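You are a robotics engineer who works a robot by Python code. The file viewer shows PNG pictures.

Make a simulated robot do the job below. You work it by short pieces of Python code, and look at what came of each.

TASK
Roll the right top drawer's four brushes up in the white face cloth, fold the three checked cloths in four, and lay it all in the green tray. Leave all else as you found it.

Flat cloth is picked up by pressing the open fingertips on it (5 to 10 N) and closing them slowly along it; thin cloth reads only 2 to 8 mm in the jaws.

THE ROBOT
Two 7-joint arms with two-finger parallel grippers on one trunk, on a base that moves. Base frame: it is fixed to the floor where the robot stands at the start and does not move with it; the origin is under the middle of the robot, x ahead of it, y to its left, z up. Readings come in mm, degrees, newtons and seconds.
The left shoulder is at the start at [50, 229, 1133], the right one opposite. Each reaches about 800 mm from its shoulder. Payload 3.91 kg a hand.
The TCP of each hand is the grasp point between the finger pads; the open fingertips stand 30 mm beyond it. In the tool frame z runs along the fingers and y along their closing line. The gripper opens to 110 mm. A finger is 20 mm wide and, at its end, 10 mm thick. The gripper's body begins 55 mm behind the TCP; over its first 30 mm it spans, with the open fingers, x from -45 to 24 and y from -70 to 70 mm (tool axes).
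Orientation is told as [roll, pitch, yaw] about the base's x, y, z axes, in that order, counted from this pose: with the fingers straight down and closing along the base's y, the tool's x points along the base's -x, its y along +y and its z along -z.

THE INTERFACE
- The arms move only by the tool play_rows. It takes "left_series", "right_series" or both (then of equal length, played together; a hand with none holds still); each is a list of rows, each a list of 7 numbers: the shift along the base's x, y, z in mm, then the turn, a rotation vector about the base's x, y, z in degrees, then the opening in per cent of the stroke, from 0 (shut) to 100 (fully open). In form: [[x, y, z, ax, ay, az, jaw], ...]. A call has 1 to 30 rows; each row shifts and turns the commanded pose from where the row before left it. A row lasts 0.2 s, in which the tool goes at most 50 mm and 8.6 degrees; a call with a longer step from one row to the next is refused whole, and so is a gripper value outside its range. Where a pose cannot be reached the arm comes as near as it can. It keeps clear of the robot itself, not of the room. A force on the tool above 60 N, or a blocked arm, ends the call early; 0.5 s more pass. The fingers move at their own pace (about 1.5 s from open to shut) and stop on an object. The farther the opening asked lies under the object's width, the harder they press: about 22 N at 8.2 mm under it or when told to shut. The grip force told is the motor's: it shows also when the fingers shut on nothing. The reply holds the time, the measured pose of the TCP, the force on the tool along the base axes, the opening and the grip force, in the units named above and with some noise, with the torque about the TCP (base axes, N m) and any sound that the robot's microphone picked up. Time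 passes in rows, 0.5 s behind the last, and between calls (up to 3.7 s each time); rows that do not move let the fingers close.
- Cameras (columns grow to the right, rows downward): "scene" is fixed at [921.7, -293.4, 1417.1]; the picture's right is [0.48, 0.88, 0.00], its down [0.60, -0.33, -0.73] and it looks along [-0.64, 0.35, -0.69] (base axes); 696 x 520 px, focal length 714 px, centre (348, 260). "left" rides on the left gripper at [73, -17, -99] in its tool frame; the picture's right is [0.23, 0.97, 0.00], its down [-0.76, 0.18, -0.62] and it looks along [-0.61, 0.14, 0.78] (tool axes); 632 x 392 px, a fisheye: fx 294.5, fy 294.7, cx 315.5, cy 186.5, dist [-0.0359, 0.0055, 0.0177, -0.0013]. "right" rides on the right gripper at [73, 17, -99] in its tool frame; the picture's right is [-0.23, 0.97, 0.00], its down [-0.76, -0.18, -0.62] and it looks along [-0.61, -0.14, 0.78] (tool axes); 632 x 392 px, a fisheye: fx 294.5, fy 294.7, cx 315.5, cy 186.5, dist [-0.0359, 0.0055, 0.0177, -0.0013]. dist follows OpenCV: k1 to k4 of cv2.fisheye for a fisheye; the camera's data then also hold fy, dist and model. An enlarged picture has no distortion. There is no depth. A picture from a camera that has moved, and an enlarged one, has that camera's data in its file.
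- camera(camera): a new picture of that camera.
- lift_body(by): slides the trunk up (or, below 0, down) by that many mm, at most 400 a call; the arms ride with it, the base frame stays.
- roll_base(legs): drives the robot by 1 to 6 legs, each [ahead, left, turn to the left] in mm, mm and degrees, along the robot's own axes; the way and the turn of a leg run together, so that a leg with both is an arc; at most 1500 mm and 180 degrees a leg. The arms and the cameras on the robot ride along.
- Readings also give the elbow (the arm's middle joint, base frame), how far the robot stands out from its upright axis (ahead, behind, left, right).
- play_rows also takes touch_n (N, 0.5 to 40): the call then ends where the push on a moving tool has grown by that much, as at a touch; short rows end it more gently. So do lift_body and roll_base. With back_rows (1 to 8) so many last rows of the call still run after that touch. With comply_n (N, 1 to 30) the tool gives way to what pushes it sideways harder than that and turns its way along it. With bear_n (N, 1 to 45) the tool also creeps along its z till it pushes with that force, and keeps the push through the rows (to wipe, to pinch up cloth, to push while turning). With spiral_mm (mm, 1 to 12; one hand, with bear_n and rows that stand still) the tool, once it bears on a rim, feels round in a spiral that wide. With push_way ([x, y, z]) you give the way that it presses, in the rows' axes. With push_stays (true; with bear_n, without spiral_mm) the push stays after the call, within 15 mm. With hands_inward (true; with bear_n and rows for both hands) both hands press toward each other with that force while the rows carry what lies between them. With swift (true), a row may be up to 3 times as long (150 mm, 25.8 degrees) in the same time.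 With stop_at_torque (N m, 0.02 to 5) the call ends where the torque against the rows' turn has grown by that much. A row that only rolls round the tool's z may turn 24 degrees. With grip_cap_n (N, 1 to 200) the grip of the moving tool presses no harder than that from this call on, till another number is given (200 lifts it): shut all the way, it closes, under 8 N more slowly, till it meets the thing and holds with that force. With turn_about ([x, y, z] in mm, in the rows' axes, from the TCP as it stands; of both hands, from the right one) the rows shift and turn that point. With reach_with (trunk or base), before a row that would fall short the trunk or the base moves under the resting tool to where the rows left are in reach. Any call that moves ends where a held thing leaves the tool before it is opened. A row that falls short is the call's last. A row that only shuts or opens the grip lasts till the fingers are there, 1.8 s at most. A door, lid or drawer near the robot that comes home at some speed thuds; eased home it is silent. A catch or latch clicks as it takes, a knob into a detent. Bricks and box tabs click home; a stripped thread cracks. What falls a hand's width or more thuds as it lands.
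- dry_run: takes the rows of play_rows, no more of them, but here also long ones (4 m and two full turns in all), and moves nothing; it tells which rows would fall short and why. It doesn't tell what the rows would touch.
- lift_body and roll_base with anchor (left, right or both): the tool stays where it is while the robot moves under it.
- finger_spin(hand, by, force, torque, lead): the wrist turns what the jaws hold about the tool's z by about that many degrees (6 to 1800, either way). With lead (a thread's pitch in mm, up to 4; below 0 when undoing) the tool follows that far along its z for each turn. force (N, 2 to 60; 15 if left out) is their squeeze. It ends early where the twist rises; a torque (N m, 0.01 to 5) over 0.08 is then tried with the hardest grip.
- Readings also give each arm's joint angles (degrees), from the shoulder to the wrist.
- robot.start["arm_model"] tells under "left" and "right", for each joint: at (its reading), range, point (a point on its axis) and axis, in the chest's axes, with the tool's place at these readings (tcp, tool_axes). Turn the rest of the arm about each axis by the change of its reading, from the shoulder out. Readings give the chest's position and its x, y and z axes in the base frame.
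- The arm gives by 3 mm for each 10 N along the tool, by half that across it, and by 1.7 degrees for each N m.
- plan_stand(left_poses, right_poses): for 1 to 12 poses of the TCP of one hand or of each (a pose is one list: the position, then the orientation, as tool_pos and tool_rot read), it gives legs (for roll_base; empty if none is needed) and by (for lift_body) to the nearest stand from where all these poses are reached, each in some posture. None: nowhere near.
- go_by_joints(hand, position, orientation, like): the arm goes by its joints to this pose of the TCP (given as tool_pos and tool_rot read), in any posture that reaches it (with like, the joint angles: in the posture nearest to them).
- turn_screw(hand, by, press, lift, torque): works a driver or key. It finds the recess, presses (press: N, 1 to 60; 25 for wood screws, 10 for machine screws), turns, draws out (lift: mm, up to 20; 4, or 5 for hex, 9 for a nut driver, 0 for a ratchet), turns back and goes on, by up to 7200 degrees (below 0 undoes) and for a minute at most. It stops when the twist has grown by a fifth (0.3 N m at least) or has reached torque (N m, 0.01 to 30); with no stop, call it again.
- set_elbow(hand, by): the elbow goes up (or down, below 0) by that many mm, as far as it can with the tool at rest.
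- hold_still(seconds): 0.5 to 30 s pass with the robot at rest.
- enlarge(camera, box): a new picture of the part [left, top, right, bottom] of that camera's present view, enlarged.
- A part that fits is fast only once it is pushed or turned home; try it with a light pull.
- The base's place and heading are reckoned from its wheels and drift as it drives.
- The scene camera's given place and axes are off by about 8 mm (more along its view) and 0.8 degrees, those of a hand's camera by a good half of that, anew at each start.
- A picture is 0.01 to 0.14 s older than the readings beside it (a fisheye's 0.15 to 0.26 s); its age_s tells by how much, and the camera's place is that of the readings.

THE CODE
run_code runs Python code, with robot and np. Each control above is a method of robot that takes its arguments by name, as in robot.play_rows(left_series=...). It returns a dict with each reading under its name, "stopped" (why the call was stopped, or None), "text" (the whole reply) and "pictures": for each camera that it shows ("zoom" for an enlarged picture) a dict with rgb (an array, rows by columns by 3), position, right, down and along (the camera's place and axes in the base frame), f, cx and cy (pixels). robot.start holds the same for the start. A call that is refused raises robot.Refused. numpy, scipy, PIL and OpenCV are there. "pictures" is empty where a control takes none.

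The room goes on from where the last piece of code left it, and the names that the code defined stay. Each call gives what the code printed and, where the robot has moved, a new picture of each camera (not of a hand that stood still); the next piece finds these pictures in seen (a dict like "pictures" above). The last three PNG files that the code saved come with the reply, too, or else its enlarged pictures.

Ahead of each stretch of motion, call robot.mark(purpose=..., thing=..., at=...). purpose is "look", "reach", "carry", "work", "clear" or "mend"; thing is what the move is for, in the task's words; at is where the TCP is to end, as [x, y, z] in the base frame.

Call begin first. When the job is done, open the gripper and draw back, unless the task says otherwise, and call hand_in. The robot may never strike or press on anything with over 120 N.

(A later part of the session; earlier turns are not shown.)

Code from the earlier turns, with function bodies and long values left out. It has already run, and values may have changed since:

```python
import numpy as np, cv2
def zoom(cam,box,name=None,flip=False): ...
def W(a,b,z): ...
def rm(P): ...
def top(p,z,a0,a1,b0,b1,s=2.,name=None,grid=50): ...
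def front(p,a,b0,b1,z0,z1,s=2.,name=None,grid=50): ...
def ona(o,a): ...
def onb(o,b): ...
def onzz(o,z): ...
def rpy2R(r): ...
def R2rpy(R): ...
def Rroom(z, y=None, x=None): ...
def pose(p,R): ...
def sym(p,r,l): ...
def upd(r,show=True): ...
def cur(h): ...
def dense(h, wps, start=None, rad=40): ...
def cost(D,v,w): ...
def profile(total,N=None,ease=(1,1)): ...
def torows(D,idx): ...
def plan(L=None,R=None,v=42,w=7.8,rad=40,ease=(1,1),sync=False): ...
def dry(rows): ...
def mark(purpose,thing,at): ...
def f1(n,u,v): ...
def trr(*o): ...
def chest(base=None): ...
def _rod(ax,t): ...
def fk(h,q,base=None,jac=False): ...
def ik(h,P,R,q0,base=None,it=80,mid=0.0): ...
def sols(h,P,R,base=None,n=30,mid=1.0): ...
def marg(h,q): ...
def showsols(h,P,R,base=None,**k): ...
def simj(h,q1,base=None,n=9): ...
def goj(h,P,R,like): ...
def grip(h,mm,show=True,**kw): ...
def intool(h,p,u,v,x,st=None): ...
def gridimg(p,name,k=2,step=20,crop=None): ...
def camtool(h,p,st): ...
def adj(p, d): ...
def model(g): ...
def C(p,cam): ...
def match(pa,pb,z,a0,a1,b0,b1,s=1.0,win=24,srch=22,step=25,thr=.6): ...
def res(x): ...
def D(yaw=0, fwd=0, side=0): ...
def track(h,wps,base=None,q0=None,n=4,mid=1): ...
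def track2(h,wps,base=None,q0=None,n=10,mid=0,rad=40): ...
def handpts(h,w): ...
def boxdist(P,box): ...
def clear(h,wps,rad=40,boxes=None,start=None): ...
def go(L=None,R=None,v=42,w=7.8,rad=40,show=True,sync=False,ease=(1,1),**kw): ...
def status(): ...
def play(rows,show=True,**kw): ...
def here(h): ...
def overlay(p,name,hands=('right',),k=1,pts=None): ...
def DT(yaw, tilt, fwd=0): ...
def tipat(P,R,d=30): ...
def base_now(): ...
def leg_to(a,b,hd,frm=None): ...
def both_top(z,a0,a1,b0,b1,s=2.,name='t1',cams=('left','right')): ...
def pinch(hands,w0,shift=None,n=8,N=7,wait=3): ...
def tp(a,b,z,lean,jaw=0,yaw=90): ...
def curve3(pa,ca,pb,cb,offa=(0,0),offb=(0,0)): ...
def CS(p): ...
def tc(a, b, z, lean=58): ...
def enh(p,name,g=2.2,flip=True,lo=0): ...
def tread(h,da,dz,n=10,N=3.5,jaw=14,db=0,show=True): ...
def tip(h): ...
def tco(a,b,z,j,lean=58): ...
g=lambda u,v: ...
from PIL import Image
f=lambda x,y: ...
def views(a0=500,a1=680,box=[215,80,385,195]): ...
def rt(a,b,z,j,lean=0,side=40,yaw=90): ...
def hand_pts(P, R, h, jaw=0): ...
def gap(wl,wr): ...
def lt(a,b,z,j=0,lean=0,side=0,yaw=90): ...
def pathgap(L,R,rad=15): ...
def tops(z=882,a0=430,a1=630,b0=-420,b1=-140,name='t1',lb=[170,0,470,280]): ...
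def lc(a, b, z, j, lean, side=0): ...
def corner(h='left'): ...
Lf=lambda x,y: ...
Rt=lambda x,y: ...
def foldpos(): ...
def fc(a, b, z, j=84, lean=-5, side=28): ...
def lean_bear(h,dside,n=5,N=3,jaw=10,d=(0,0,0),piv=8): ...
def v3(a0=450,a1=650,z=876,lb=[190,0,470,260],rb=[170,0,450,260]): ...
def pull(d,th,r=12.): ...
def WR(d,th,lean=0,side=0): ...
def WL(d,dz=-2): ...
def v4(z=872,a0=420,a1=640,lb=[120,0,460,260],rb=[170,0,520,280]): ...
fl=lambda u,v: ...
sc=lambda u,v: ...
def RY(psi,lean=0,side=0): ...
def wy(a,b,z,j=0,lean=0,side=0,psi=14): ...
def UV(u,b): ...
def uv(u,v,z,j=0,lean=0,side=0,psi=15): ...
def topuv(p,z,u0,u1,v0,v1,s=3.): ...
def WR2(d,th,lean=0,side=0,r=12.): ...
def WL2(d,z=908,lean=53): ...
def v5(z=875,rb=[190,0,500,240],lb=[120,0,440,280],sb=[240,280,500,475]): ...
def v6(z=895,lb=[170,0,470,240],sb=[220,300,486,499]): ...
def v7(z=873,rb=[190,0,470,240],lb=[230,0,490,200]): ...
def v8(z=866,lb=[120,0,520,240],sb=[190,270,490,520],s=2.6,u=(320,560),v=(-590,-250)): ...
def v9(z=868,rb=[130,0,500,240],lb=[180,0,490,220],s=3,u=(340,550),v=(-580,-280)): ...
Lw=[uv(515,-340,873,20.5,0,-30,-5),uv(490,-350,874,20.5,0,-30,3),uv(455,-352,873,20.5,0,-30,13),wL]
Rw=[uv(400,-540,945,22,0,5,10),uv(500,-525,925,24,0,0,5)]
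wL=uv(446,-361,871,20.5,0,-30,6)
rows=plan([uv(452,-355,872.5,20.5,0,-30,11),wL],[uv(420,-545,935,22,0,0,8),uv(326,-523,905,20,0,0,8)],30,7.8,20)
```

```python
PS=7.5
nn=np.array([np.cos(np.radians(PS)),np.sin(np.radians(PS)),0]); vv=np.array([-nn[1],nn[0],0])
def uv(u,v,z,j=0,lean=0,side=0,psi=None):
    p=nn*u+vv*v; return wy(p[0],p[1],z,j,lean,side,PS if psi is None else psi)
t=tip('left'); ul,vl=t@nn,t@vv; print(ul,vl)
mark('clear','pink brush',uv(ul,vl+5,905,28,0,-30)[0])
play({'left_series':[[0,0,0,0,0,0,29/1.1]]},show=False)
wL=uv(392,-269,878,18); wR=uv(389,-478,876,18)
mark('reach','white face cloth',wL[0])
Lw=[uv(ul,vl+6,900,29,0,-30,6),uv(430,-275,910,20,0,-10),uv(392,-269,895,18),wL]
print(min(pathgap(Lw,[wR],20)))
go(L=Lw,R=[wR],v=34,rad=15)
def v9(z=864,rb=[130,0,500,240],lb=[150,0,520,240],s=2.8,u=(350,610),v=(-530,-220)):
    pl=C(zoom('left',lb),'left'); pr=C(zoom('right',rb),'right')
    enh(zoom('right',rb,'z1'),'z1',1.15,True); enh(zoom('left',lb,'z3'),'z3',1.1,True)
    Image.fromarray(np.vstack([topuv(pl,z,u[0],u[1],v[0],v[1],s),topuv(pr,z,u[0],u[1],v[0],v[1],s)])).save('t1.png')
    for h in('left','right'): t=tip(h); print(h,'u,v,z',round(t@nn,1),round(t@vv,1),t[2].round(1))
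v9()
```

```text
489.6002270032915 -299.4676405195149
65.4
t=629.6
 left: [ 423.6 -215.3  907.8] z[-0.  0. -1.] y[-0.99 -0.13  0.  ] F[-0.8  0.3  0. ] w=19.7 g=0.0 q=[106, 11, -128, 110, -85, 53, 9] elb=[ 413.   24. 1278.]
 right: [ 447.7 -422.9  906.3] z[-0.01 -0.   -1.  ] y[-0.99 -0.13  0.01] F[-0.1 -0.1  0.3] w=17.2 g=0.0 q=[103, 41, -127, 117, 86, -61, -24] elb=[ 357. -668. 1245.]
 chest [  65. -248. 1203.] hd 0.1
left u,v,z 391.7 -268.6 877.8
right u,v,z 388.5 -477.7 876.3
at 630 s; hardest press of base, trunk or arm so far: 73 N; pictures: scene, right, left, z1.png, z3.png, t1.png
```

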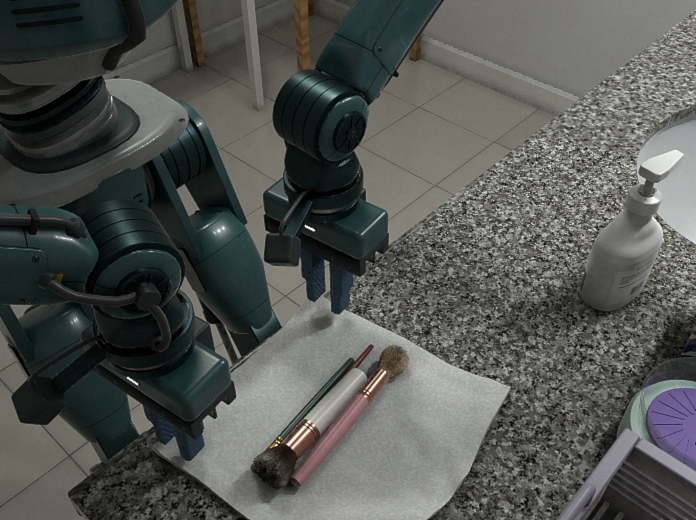

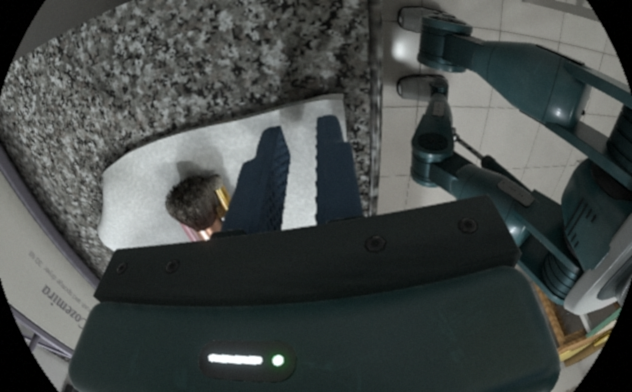

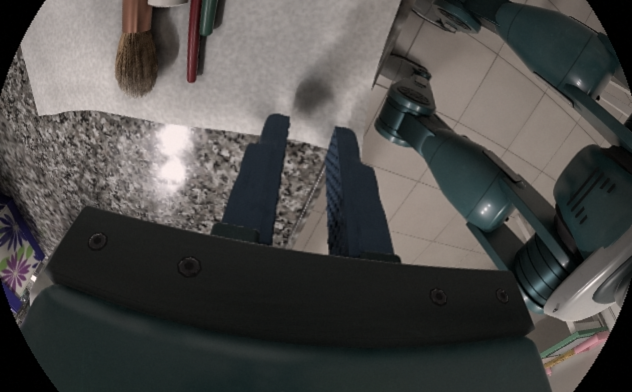

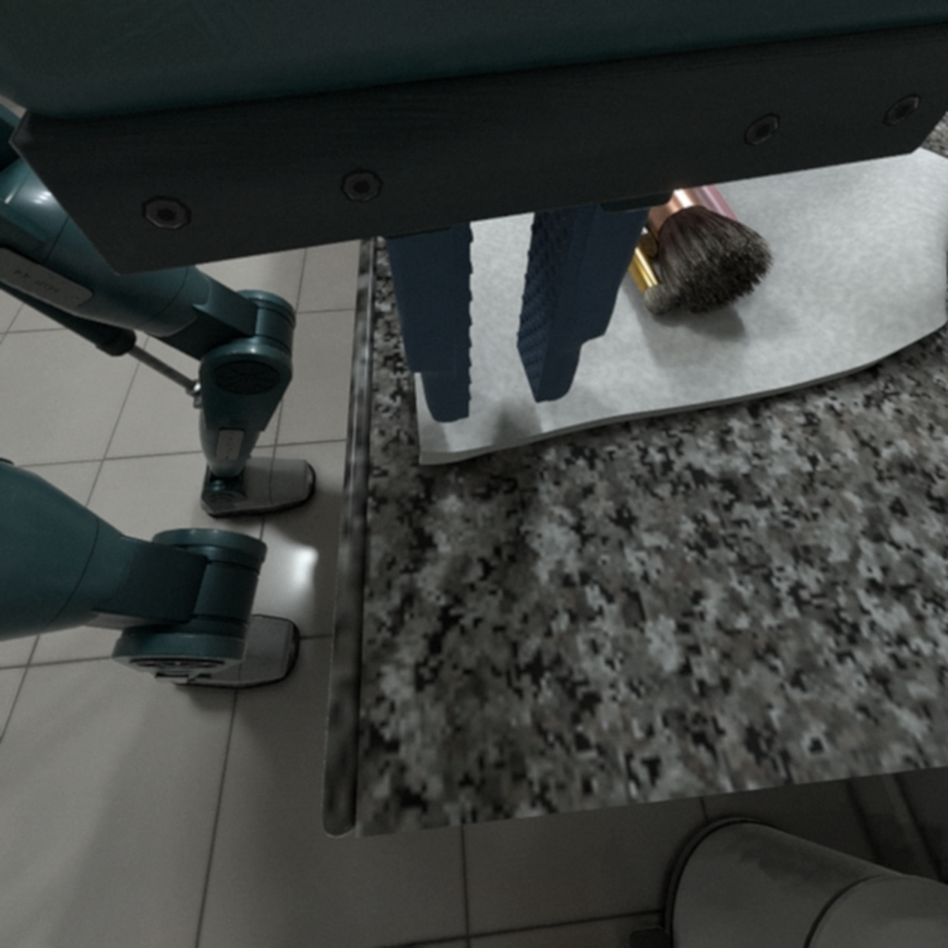

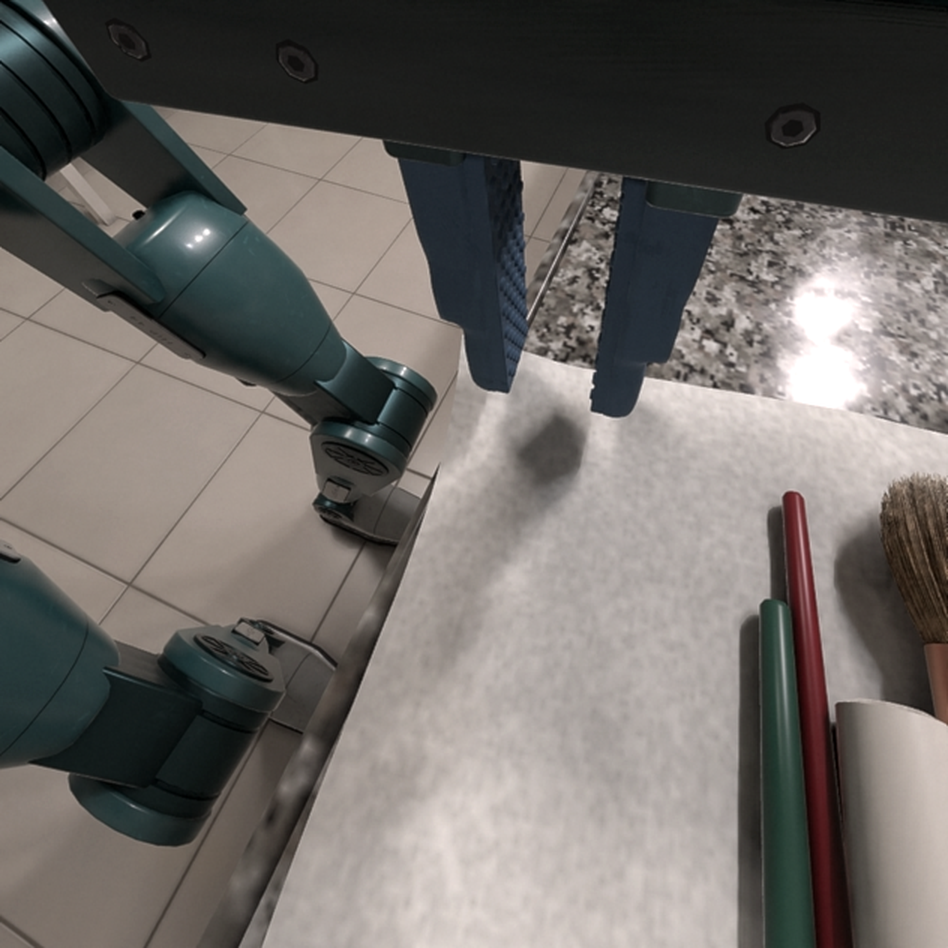

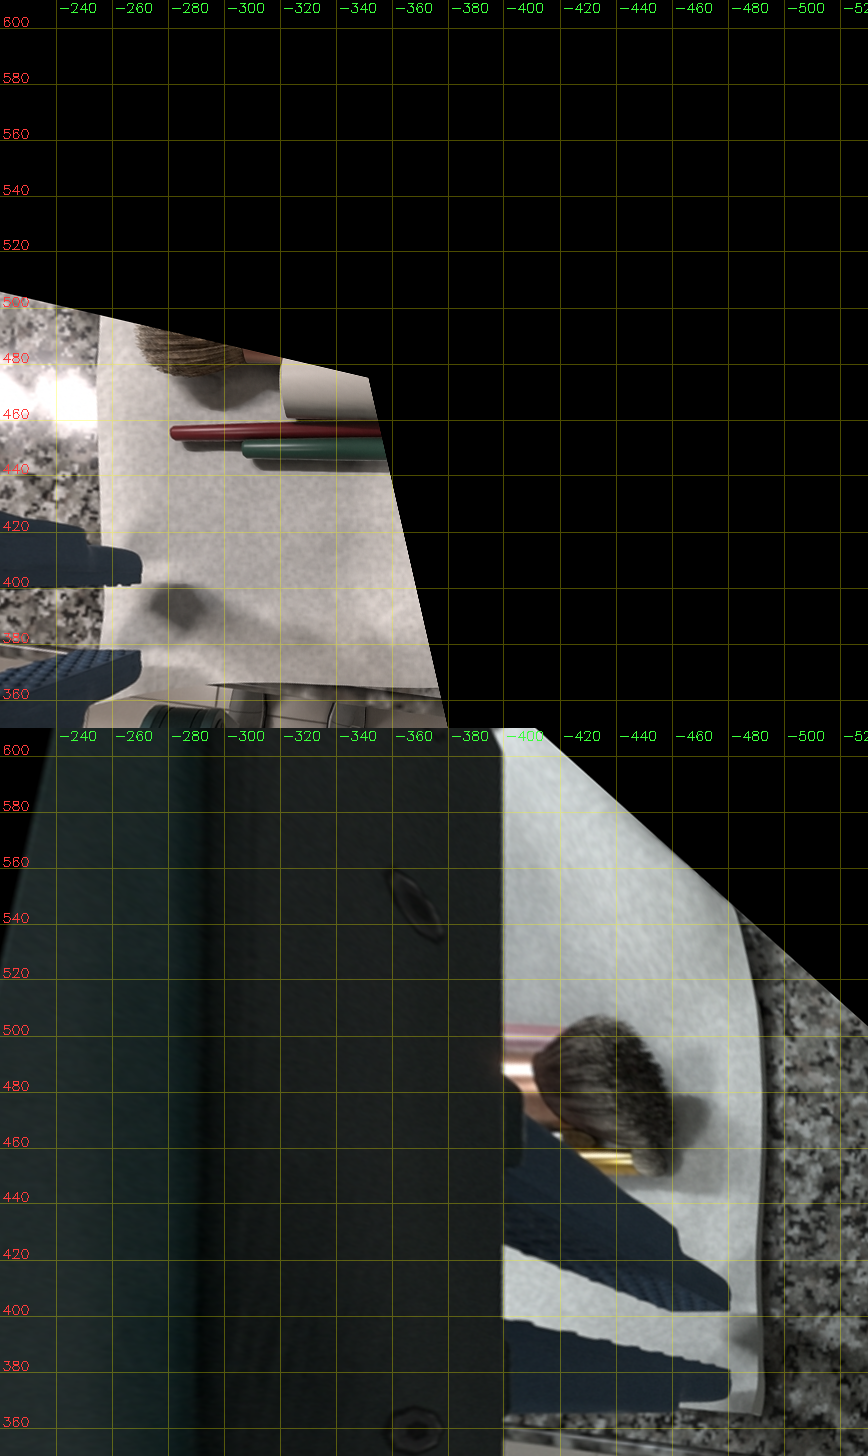

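```python
mark('reach','white face cloth',uv(393,-269,864.5,18)[0])
go(L=[uv(393,-269,864.8,18)],R=[uv(388,-478,864.8,18)],v=10,show=False)
r=pinch(['left','right'],18,shift=tuple(7*nn),n=7,N=7,wait=2)
v9()
```

```text
t=639.3
 left: [ 431.1 -215.8  891.8] z[-0. -0. -1.] y[-0.99 -0.13  0.  ] F[-2.5  0.2  7. ] w=1.5 g=0.0 q=[104, 10, -129, 107, -86, 52, 8] elb=[ 416.   22. 1265.]
 right: [ 454.3 -422.1  892.5] z[ 0.01 -0.   -1.  ] y[-0.99 -0.13 -0.01] F[-1.6 -0.2  6.3] w=2.6 g=22.1 q=[98, 41, -124, 114, 83, -62, -24] elb=[ 359. -668. 1226.]
 chest [  64. -248. 1204.] hd 0.1
left u,v,z 399.1 -270.3 861.8
right u,v,z 395.4 -477.8 862.5
at 639 s; hardest press of base, trunk or arm so far: 73 N; pictures: scene, right, left, z1.png, z3.png, t1.png
```

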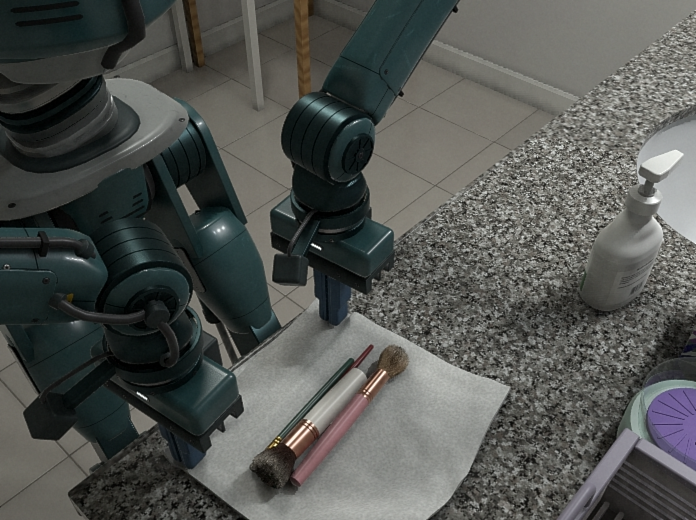

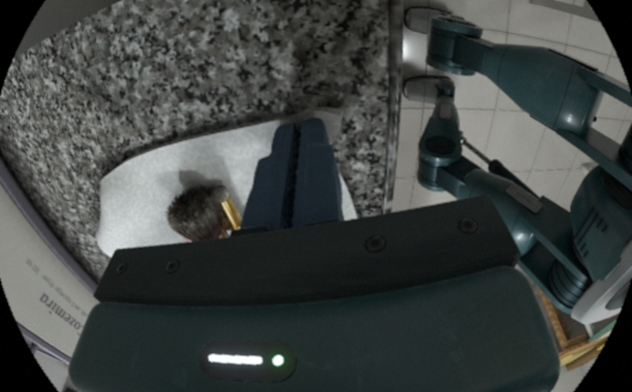

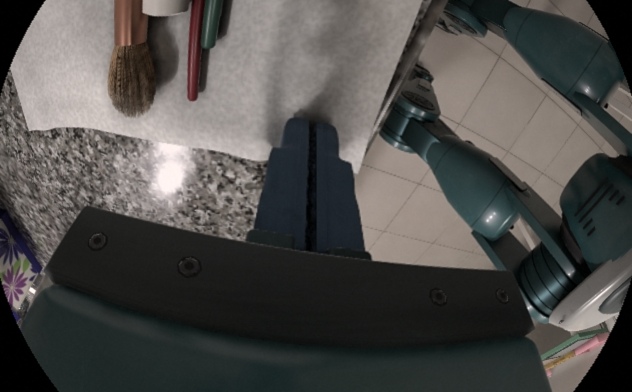

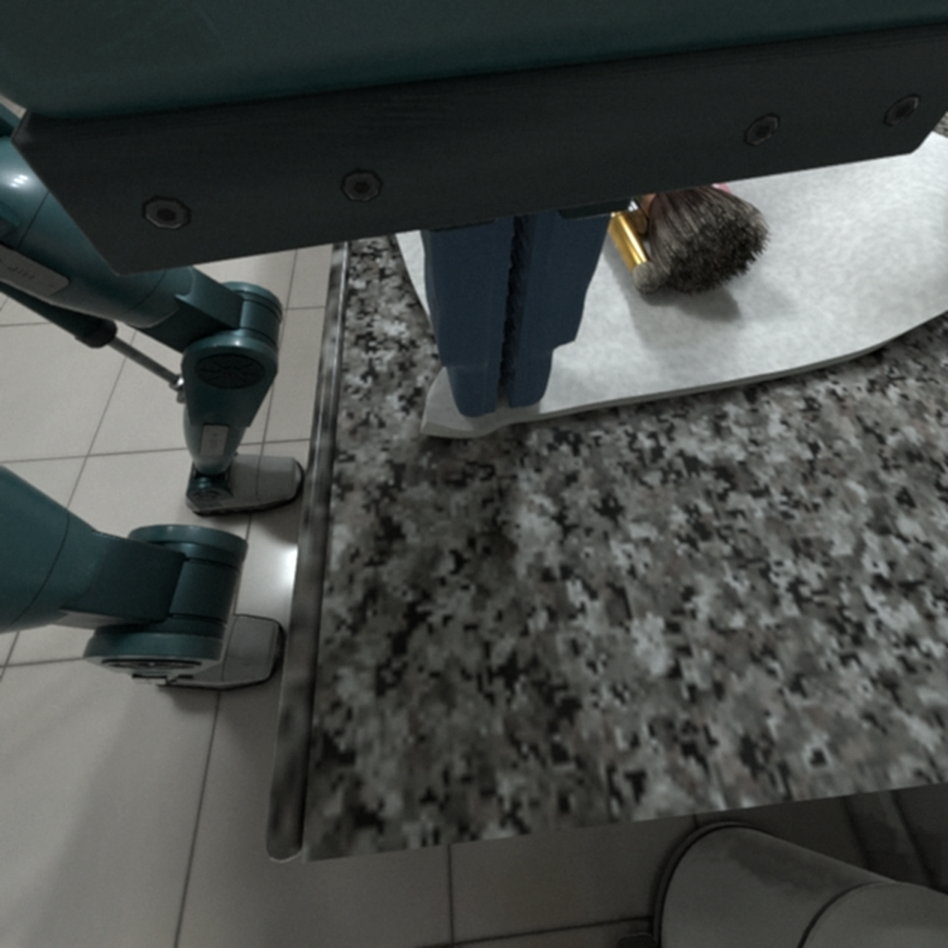

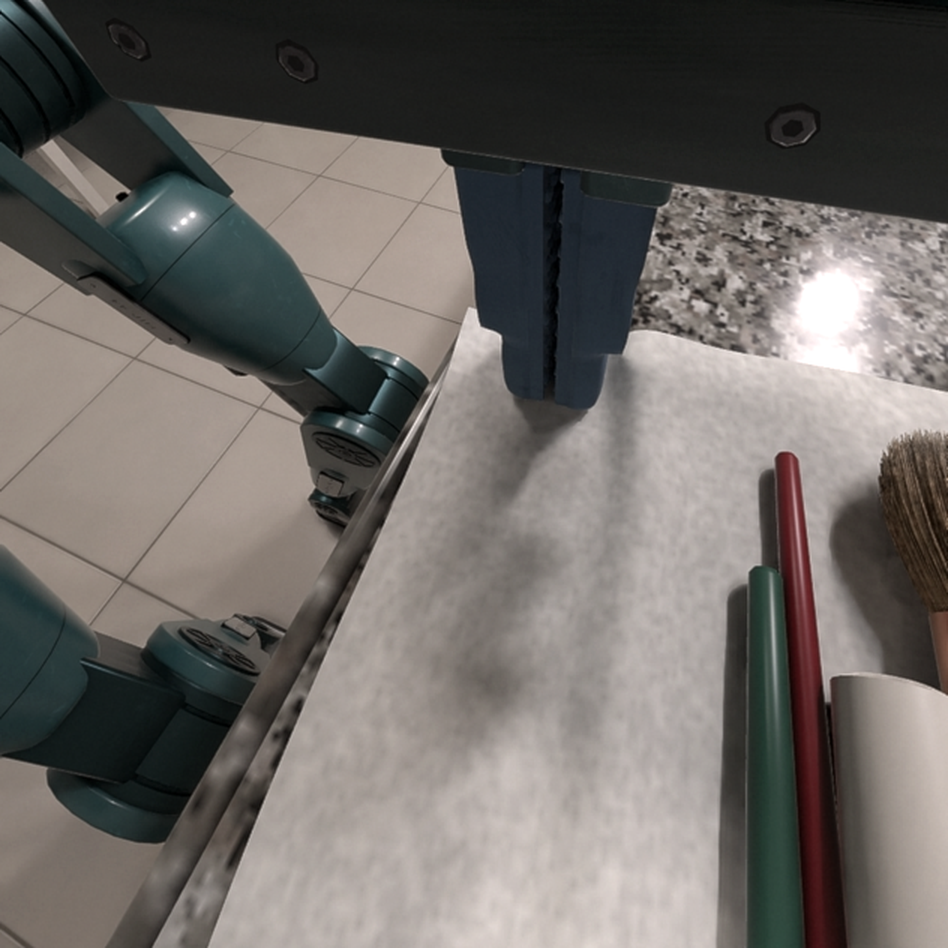

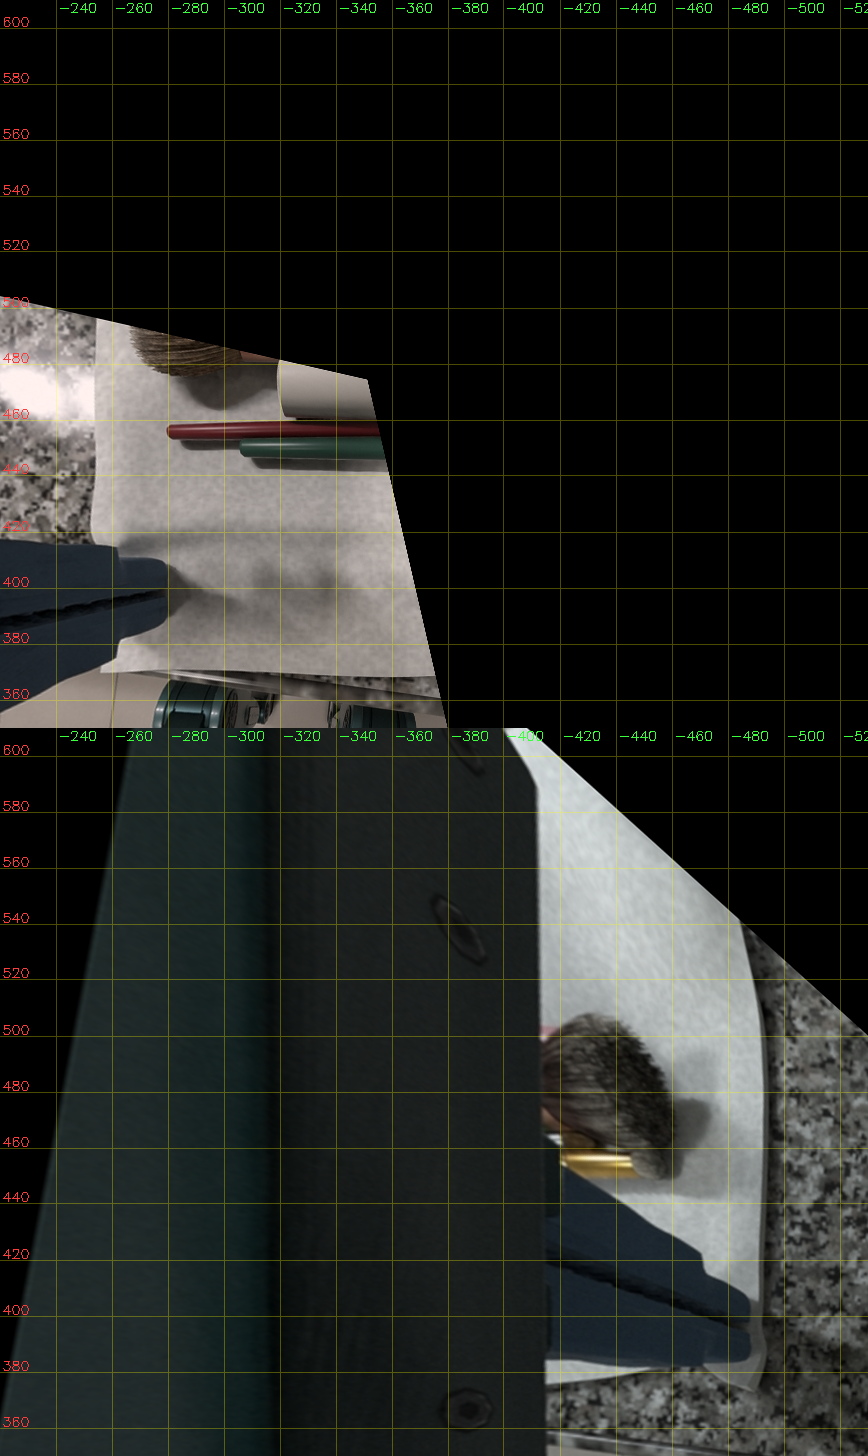

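```python
mark('work','white face cloth',uv(405,-270,880,0)[0])
play({'left_series':[[0,0,0,0,0,0,0]]*2,'right_series':[[0,0,0,0,0,0,0]]*2})
go(L=[uv(403,-269,882,0)],R=[uv(400,-479,882,0)],v=12)
v9()
```

```text
t=639.8
 left: [ 431.1 -215.8  891.8] z[-0. -0. -1.] y[-0.99 -0.13  0.  ] F[-2.4  0.2  6.9] w=1.5 g=0.1 q=[104, 10, -129, 107, -86, 52, 8] elb=[ 416.   22. 1265.]
 right: [ 454.3 -422.1  892.5] z[ 0.01 -0.   -1.  ] y[-0.99 -0.13 -0.01] F[-1.4 -0.1  6.2] w=2.6 g=22.1 q=[98, 41, -124, 114, 83, -62, -24] elb=[ 359. -668. 1226.]
 chest [  64. -248. 1204.] hd 0.1
t=641.2
 left: [ 435.4 -213.6  909.4] z[ 0.  0. -1.] y[-0.99 -0.13  0.  ] F[-1.2  0.3 -0.1] w=0.0 g=17.3 q=[106, 12, -127, 108, -84, 54, 7] elb=[ 414.   29. 1276.]
 right: [ 459.1 -424.   908.6] z[-0.  0. -1.] y[-0.99 -0.13  0.  ] F[-0.1  0.1  0.2] w=2.6 g=21.9 q=[99, 42, -122, 114, 86, -64, -26] elb=[ 354. -673. 1233.]
 chest [  65. -248. 1204.] hd 0.1
left u,v,z 403.8 -268.6 879.4
right u,v,z 399.8 -480.1 878.6
at 641 s; hardest press of base, trunk or arm so far: 73 N; pictures: scene, right, left, z1.png, z3.png, t1.png
```

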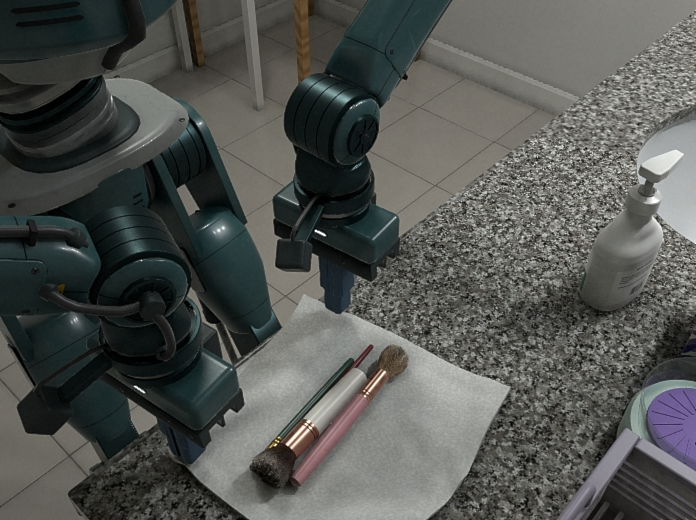

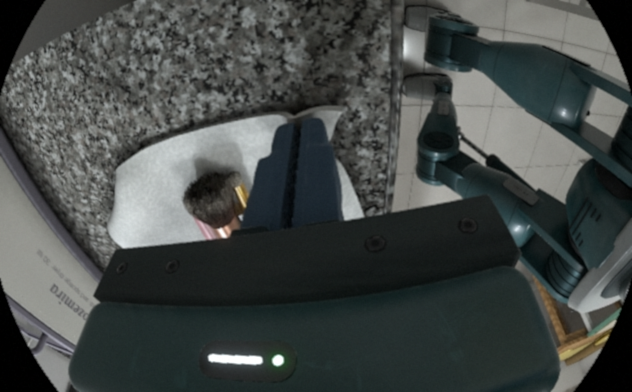

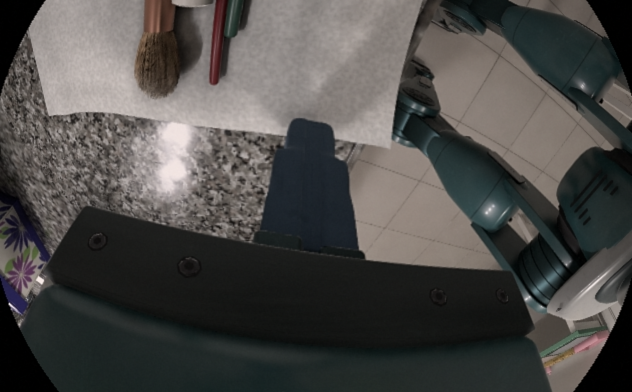

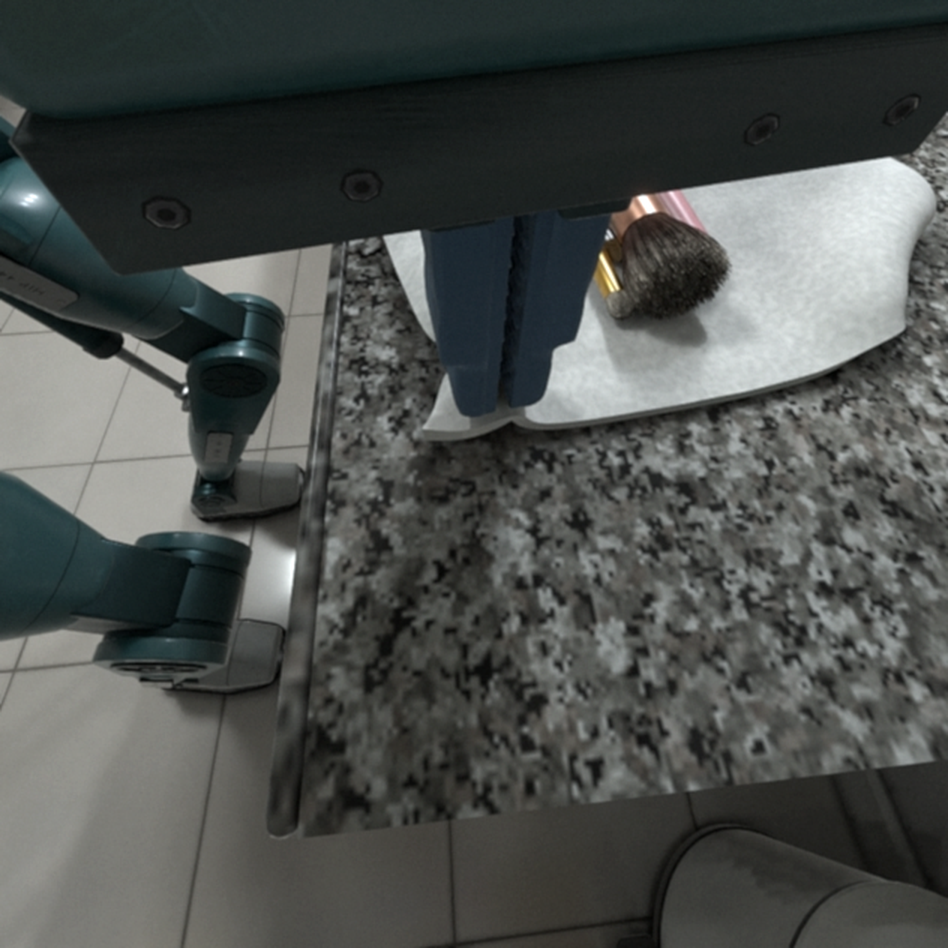

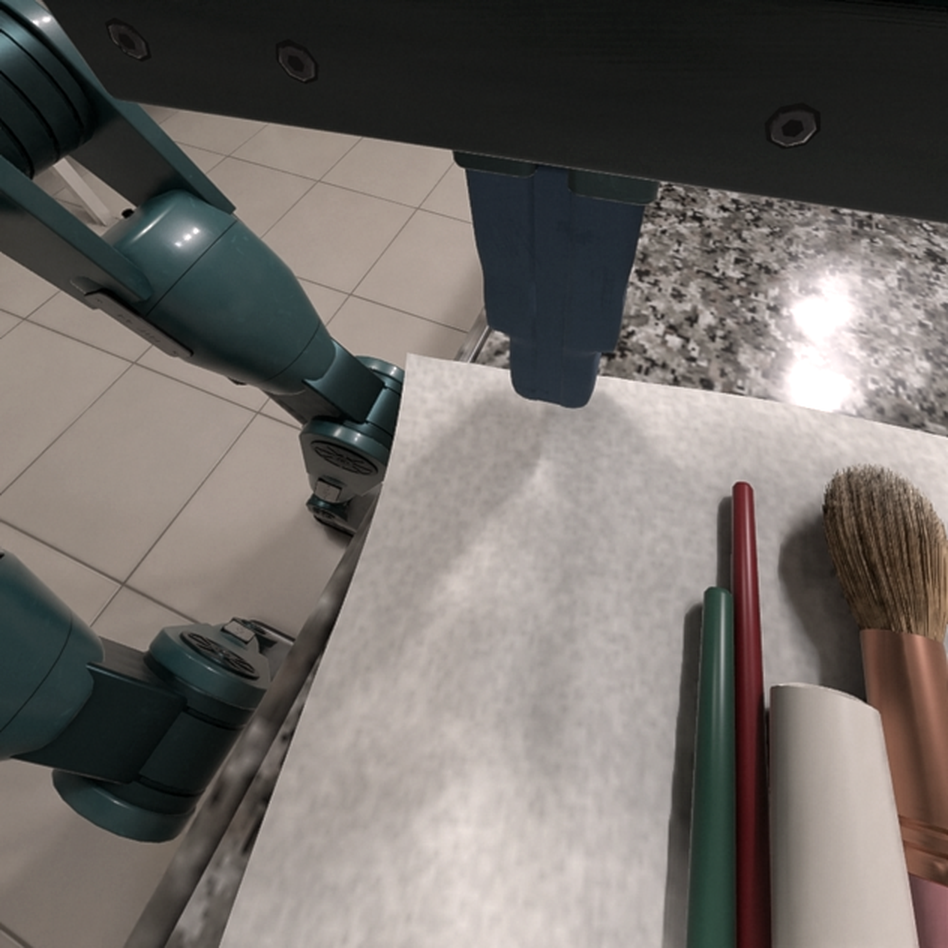

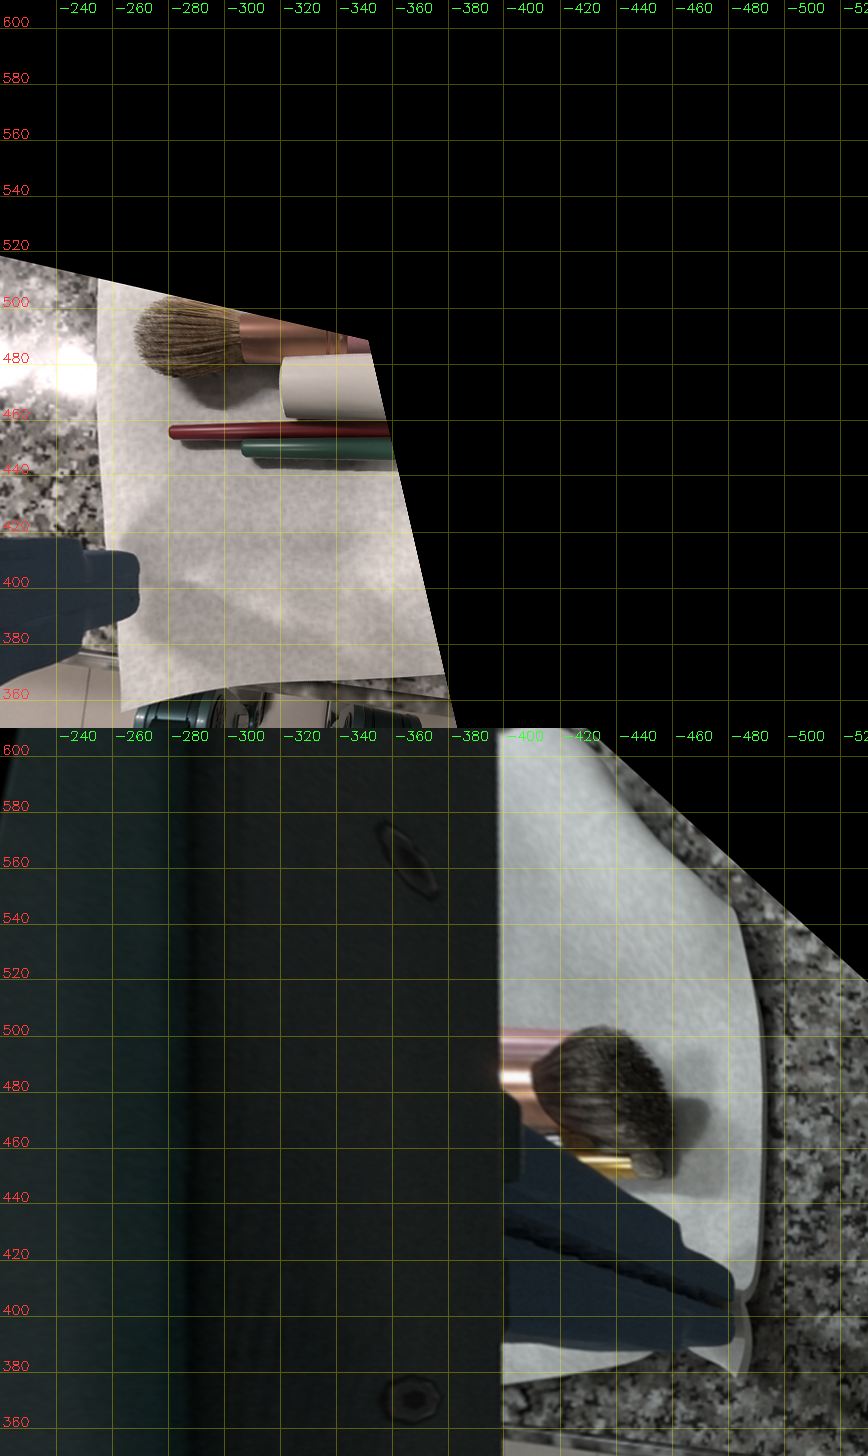

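```python
mark('mend','white face cloth',uv(387,-281,864.5,18)[0])
go(L=[uv(388,-280,876,19),uv(387,-281,864.5,19)],v=10,rad=5,show=False)
r=pinch(['left'],19,shift=tuple(6*nn),n=7,N=7,wait=2)
v9()
```

```text
t=645.8
 left: [ 425.4 -227.6  892.8] z[ 0. -0. -1.] y[-0.99 -0.13 -0.  ] F[-2.2  0.1  7.2] w=3.4 g=21.5 q=[104, 9, -128, 108, -87, 52, 10] elb=[ 417.   13. 1264.]
 right: [ 458.8 -424.   908.5] z[-0.  0. -1.] y[-0.99 -0.13  0.  ] F[0.  0.4 0.1] w=2.6 g=22.3 q=[99, 42, -122, 114, 86, -63, -26] elb=[ 354. -673. 1233.]
 chest [  64. -248. 1204.] hd 0.1
left u,v,z 392.1 -281.3 862.8
right u,v,z 399.5 -480.0 878.5
at 646 s; hardest press of base, trunk or arm so far: 73 N; pictures: scene, left, z1.png, z3.png, t1.png
```

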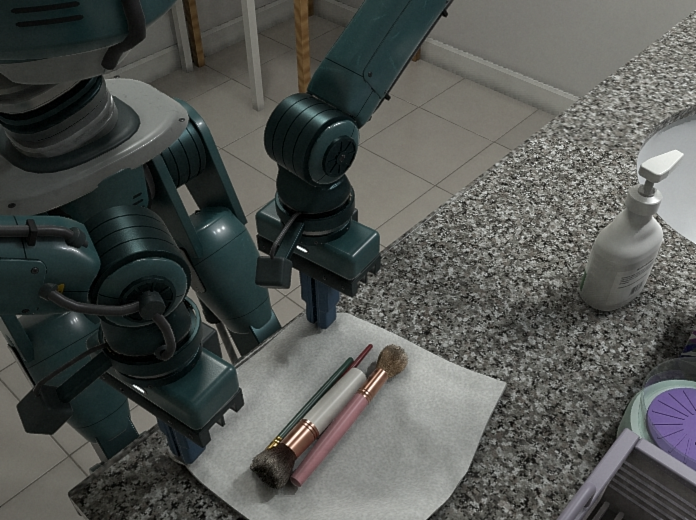

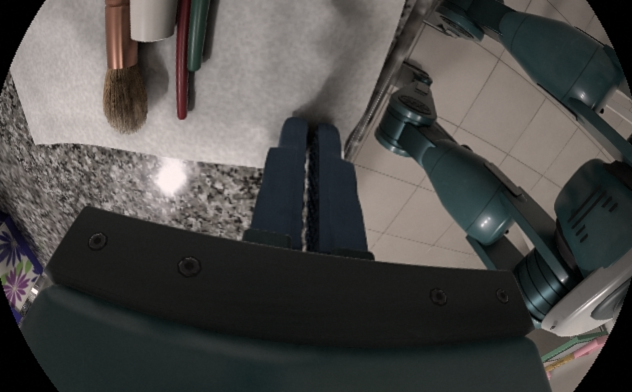

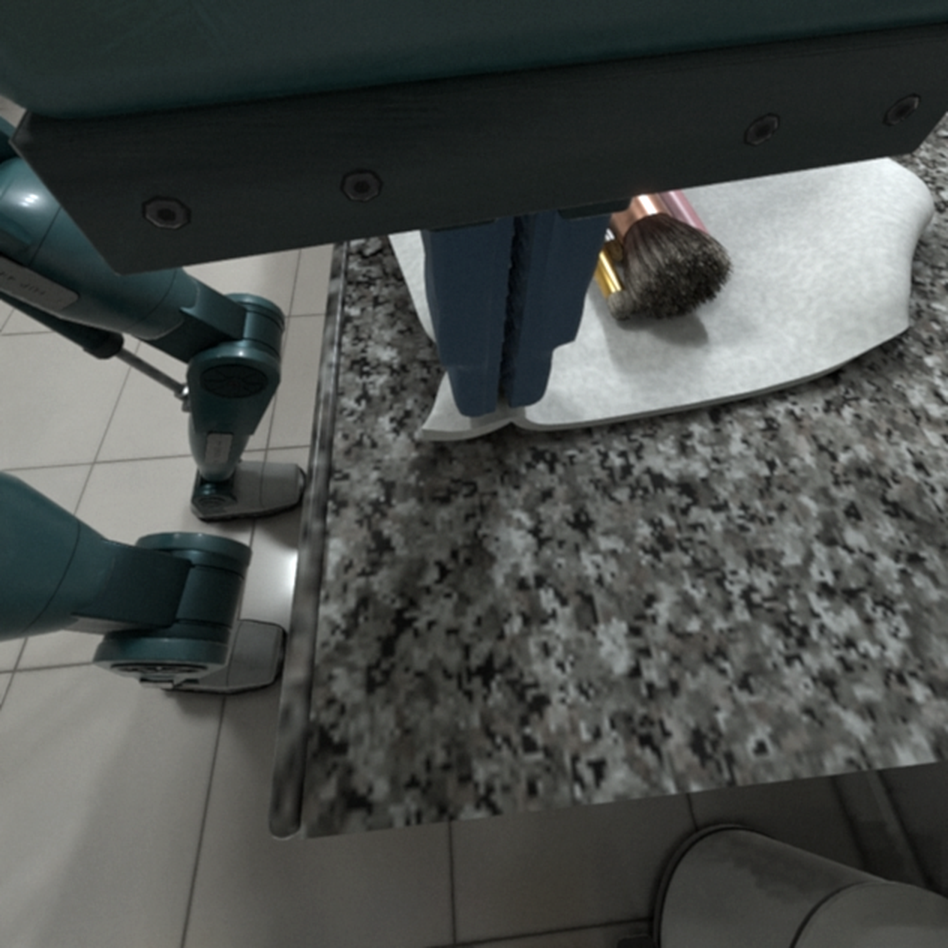

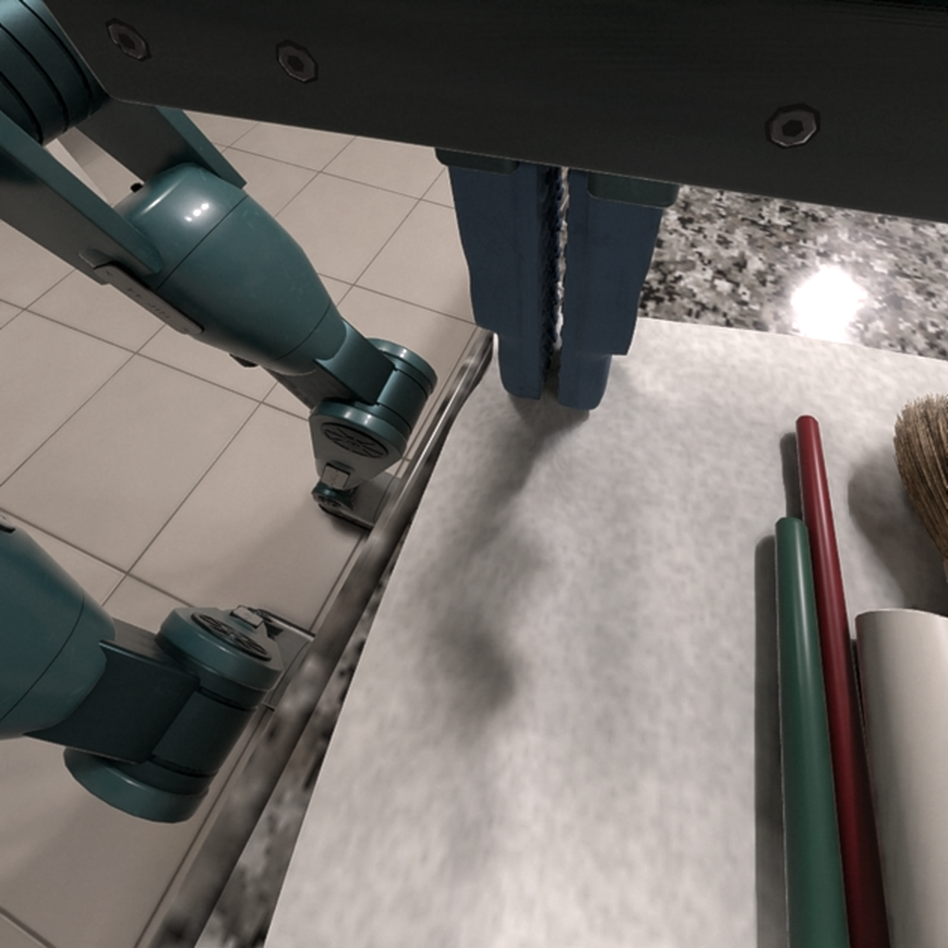

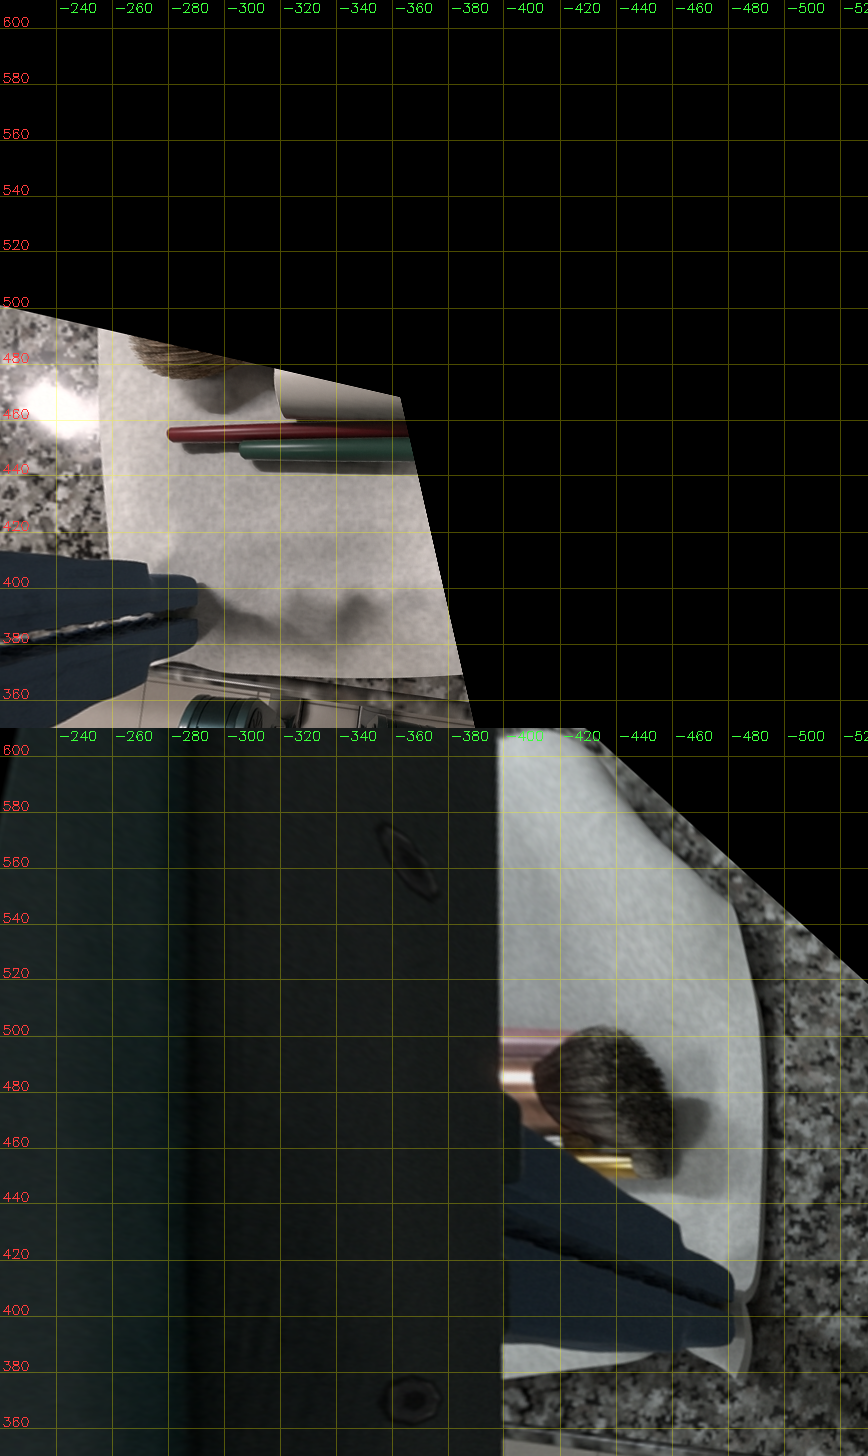

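```python
P=[(400,884,0),(418,903,-3),(455,924,-8),(492,920,-16),(512,901,-24)]
Lw=[uv(u,-279+min(i,2),z,0,l) for i,(u,z,l) in enumerate(P)]
Rw=[uv(u+(3 if i==0 else 0),-481,z+(2 if i==0 else 1),0,l) for i,(u,z,l) in enumerate(P)]
print(min(pathgap(Lw,Rw,20)))
mark('work','white face cloth',Lw[-1][0])
go(L=Lw,R=Rw,v=15,rad=20,sync=True)
v9(z=880)
enh(zoom('scene',[220,300,486,499],'z2'),'z2',1.3,False)
```

```text
56.7
t=648.8
 left: [ 557.1 -205.4  925.2] z[-0.4  -0.05 -0.91] y[-0.91 -0.12  0.41] F[-0.7 -0.3  0.2] w=3.1 g=22.0 q=[90, 6, -115, 56, -56, 85, -40] elb=[ 425.   -3. 1197.]
 right: [ 582.4 -407.5  929.5] z[-0.4  -0.06 -0.91] y[-0.91 -0.11  0.41] F[0.2 0.6 0.3] w=2.4 g=22.3 q=[90, 17, -114, 55, 115, -92, -63] elb=[ 418. -549. 1197.]
 chest [  65. -248. 1204.] hd 0.1
left u,v,z 513.4 -276.4 897.8
right u,v,z 511.9 -480.0 902.1
at 649 s; hardest press of base, trunk or arm so far: 73 N; pictures: scene, right, left, z3.png, t1.png, z2.png
```

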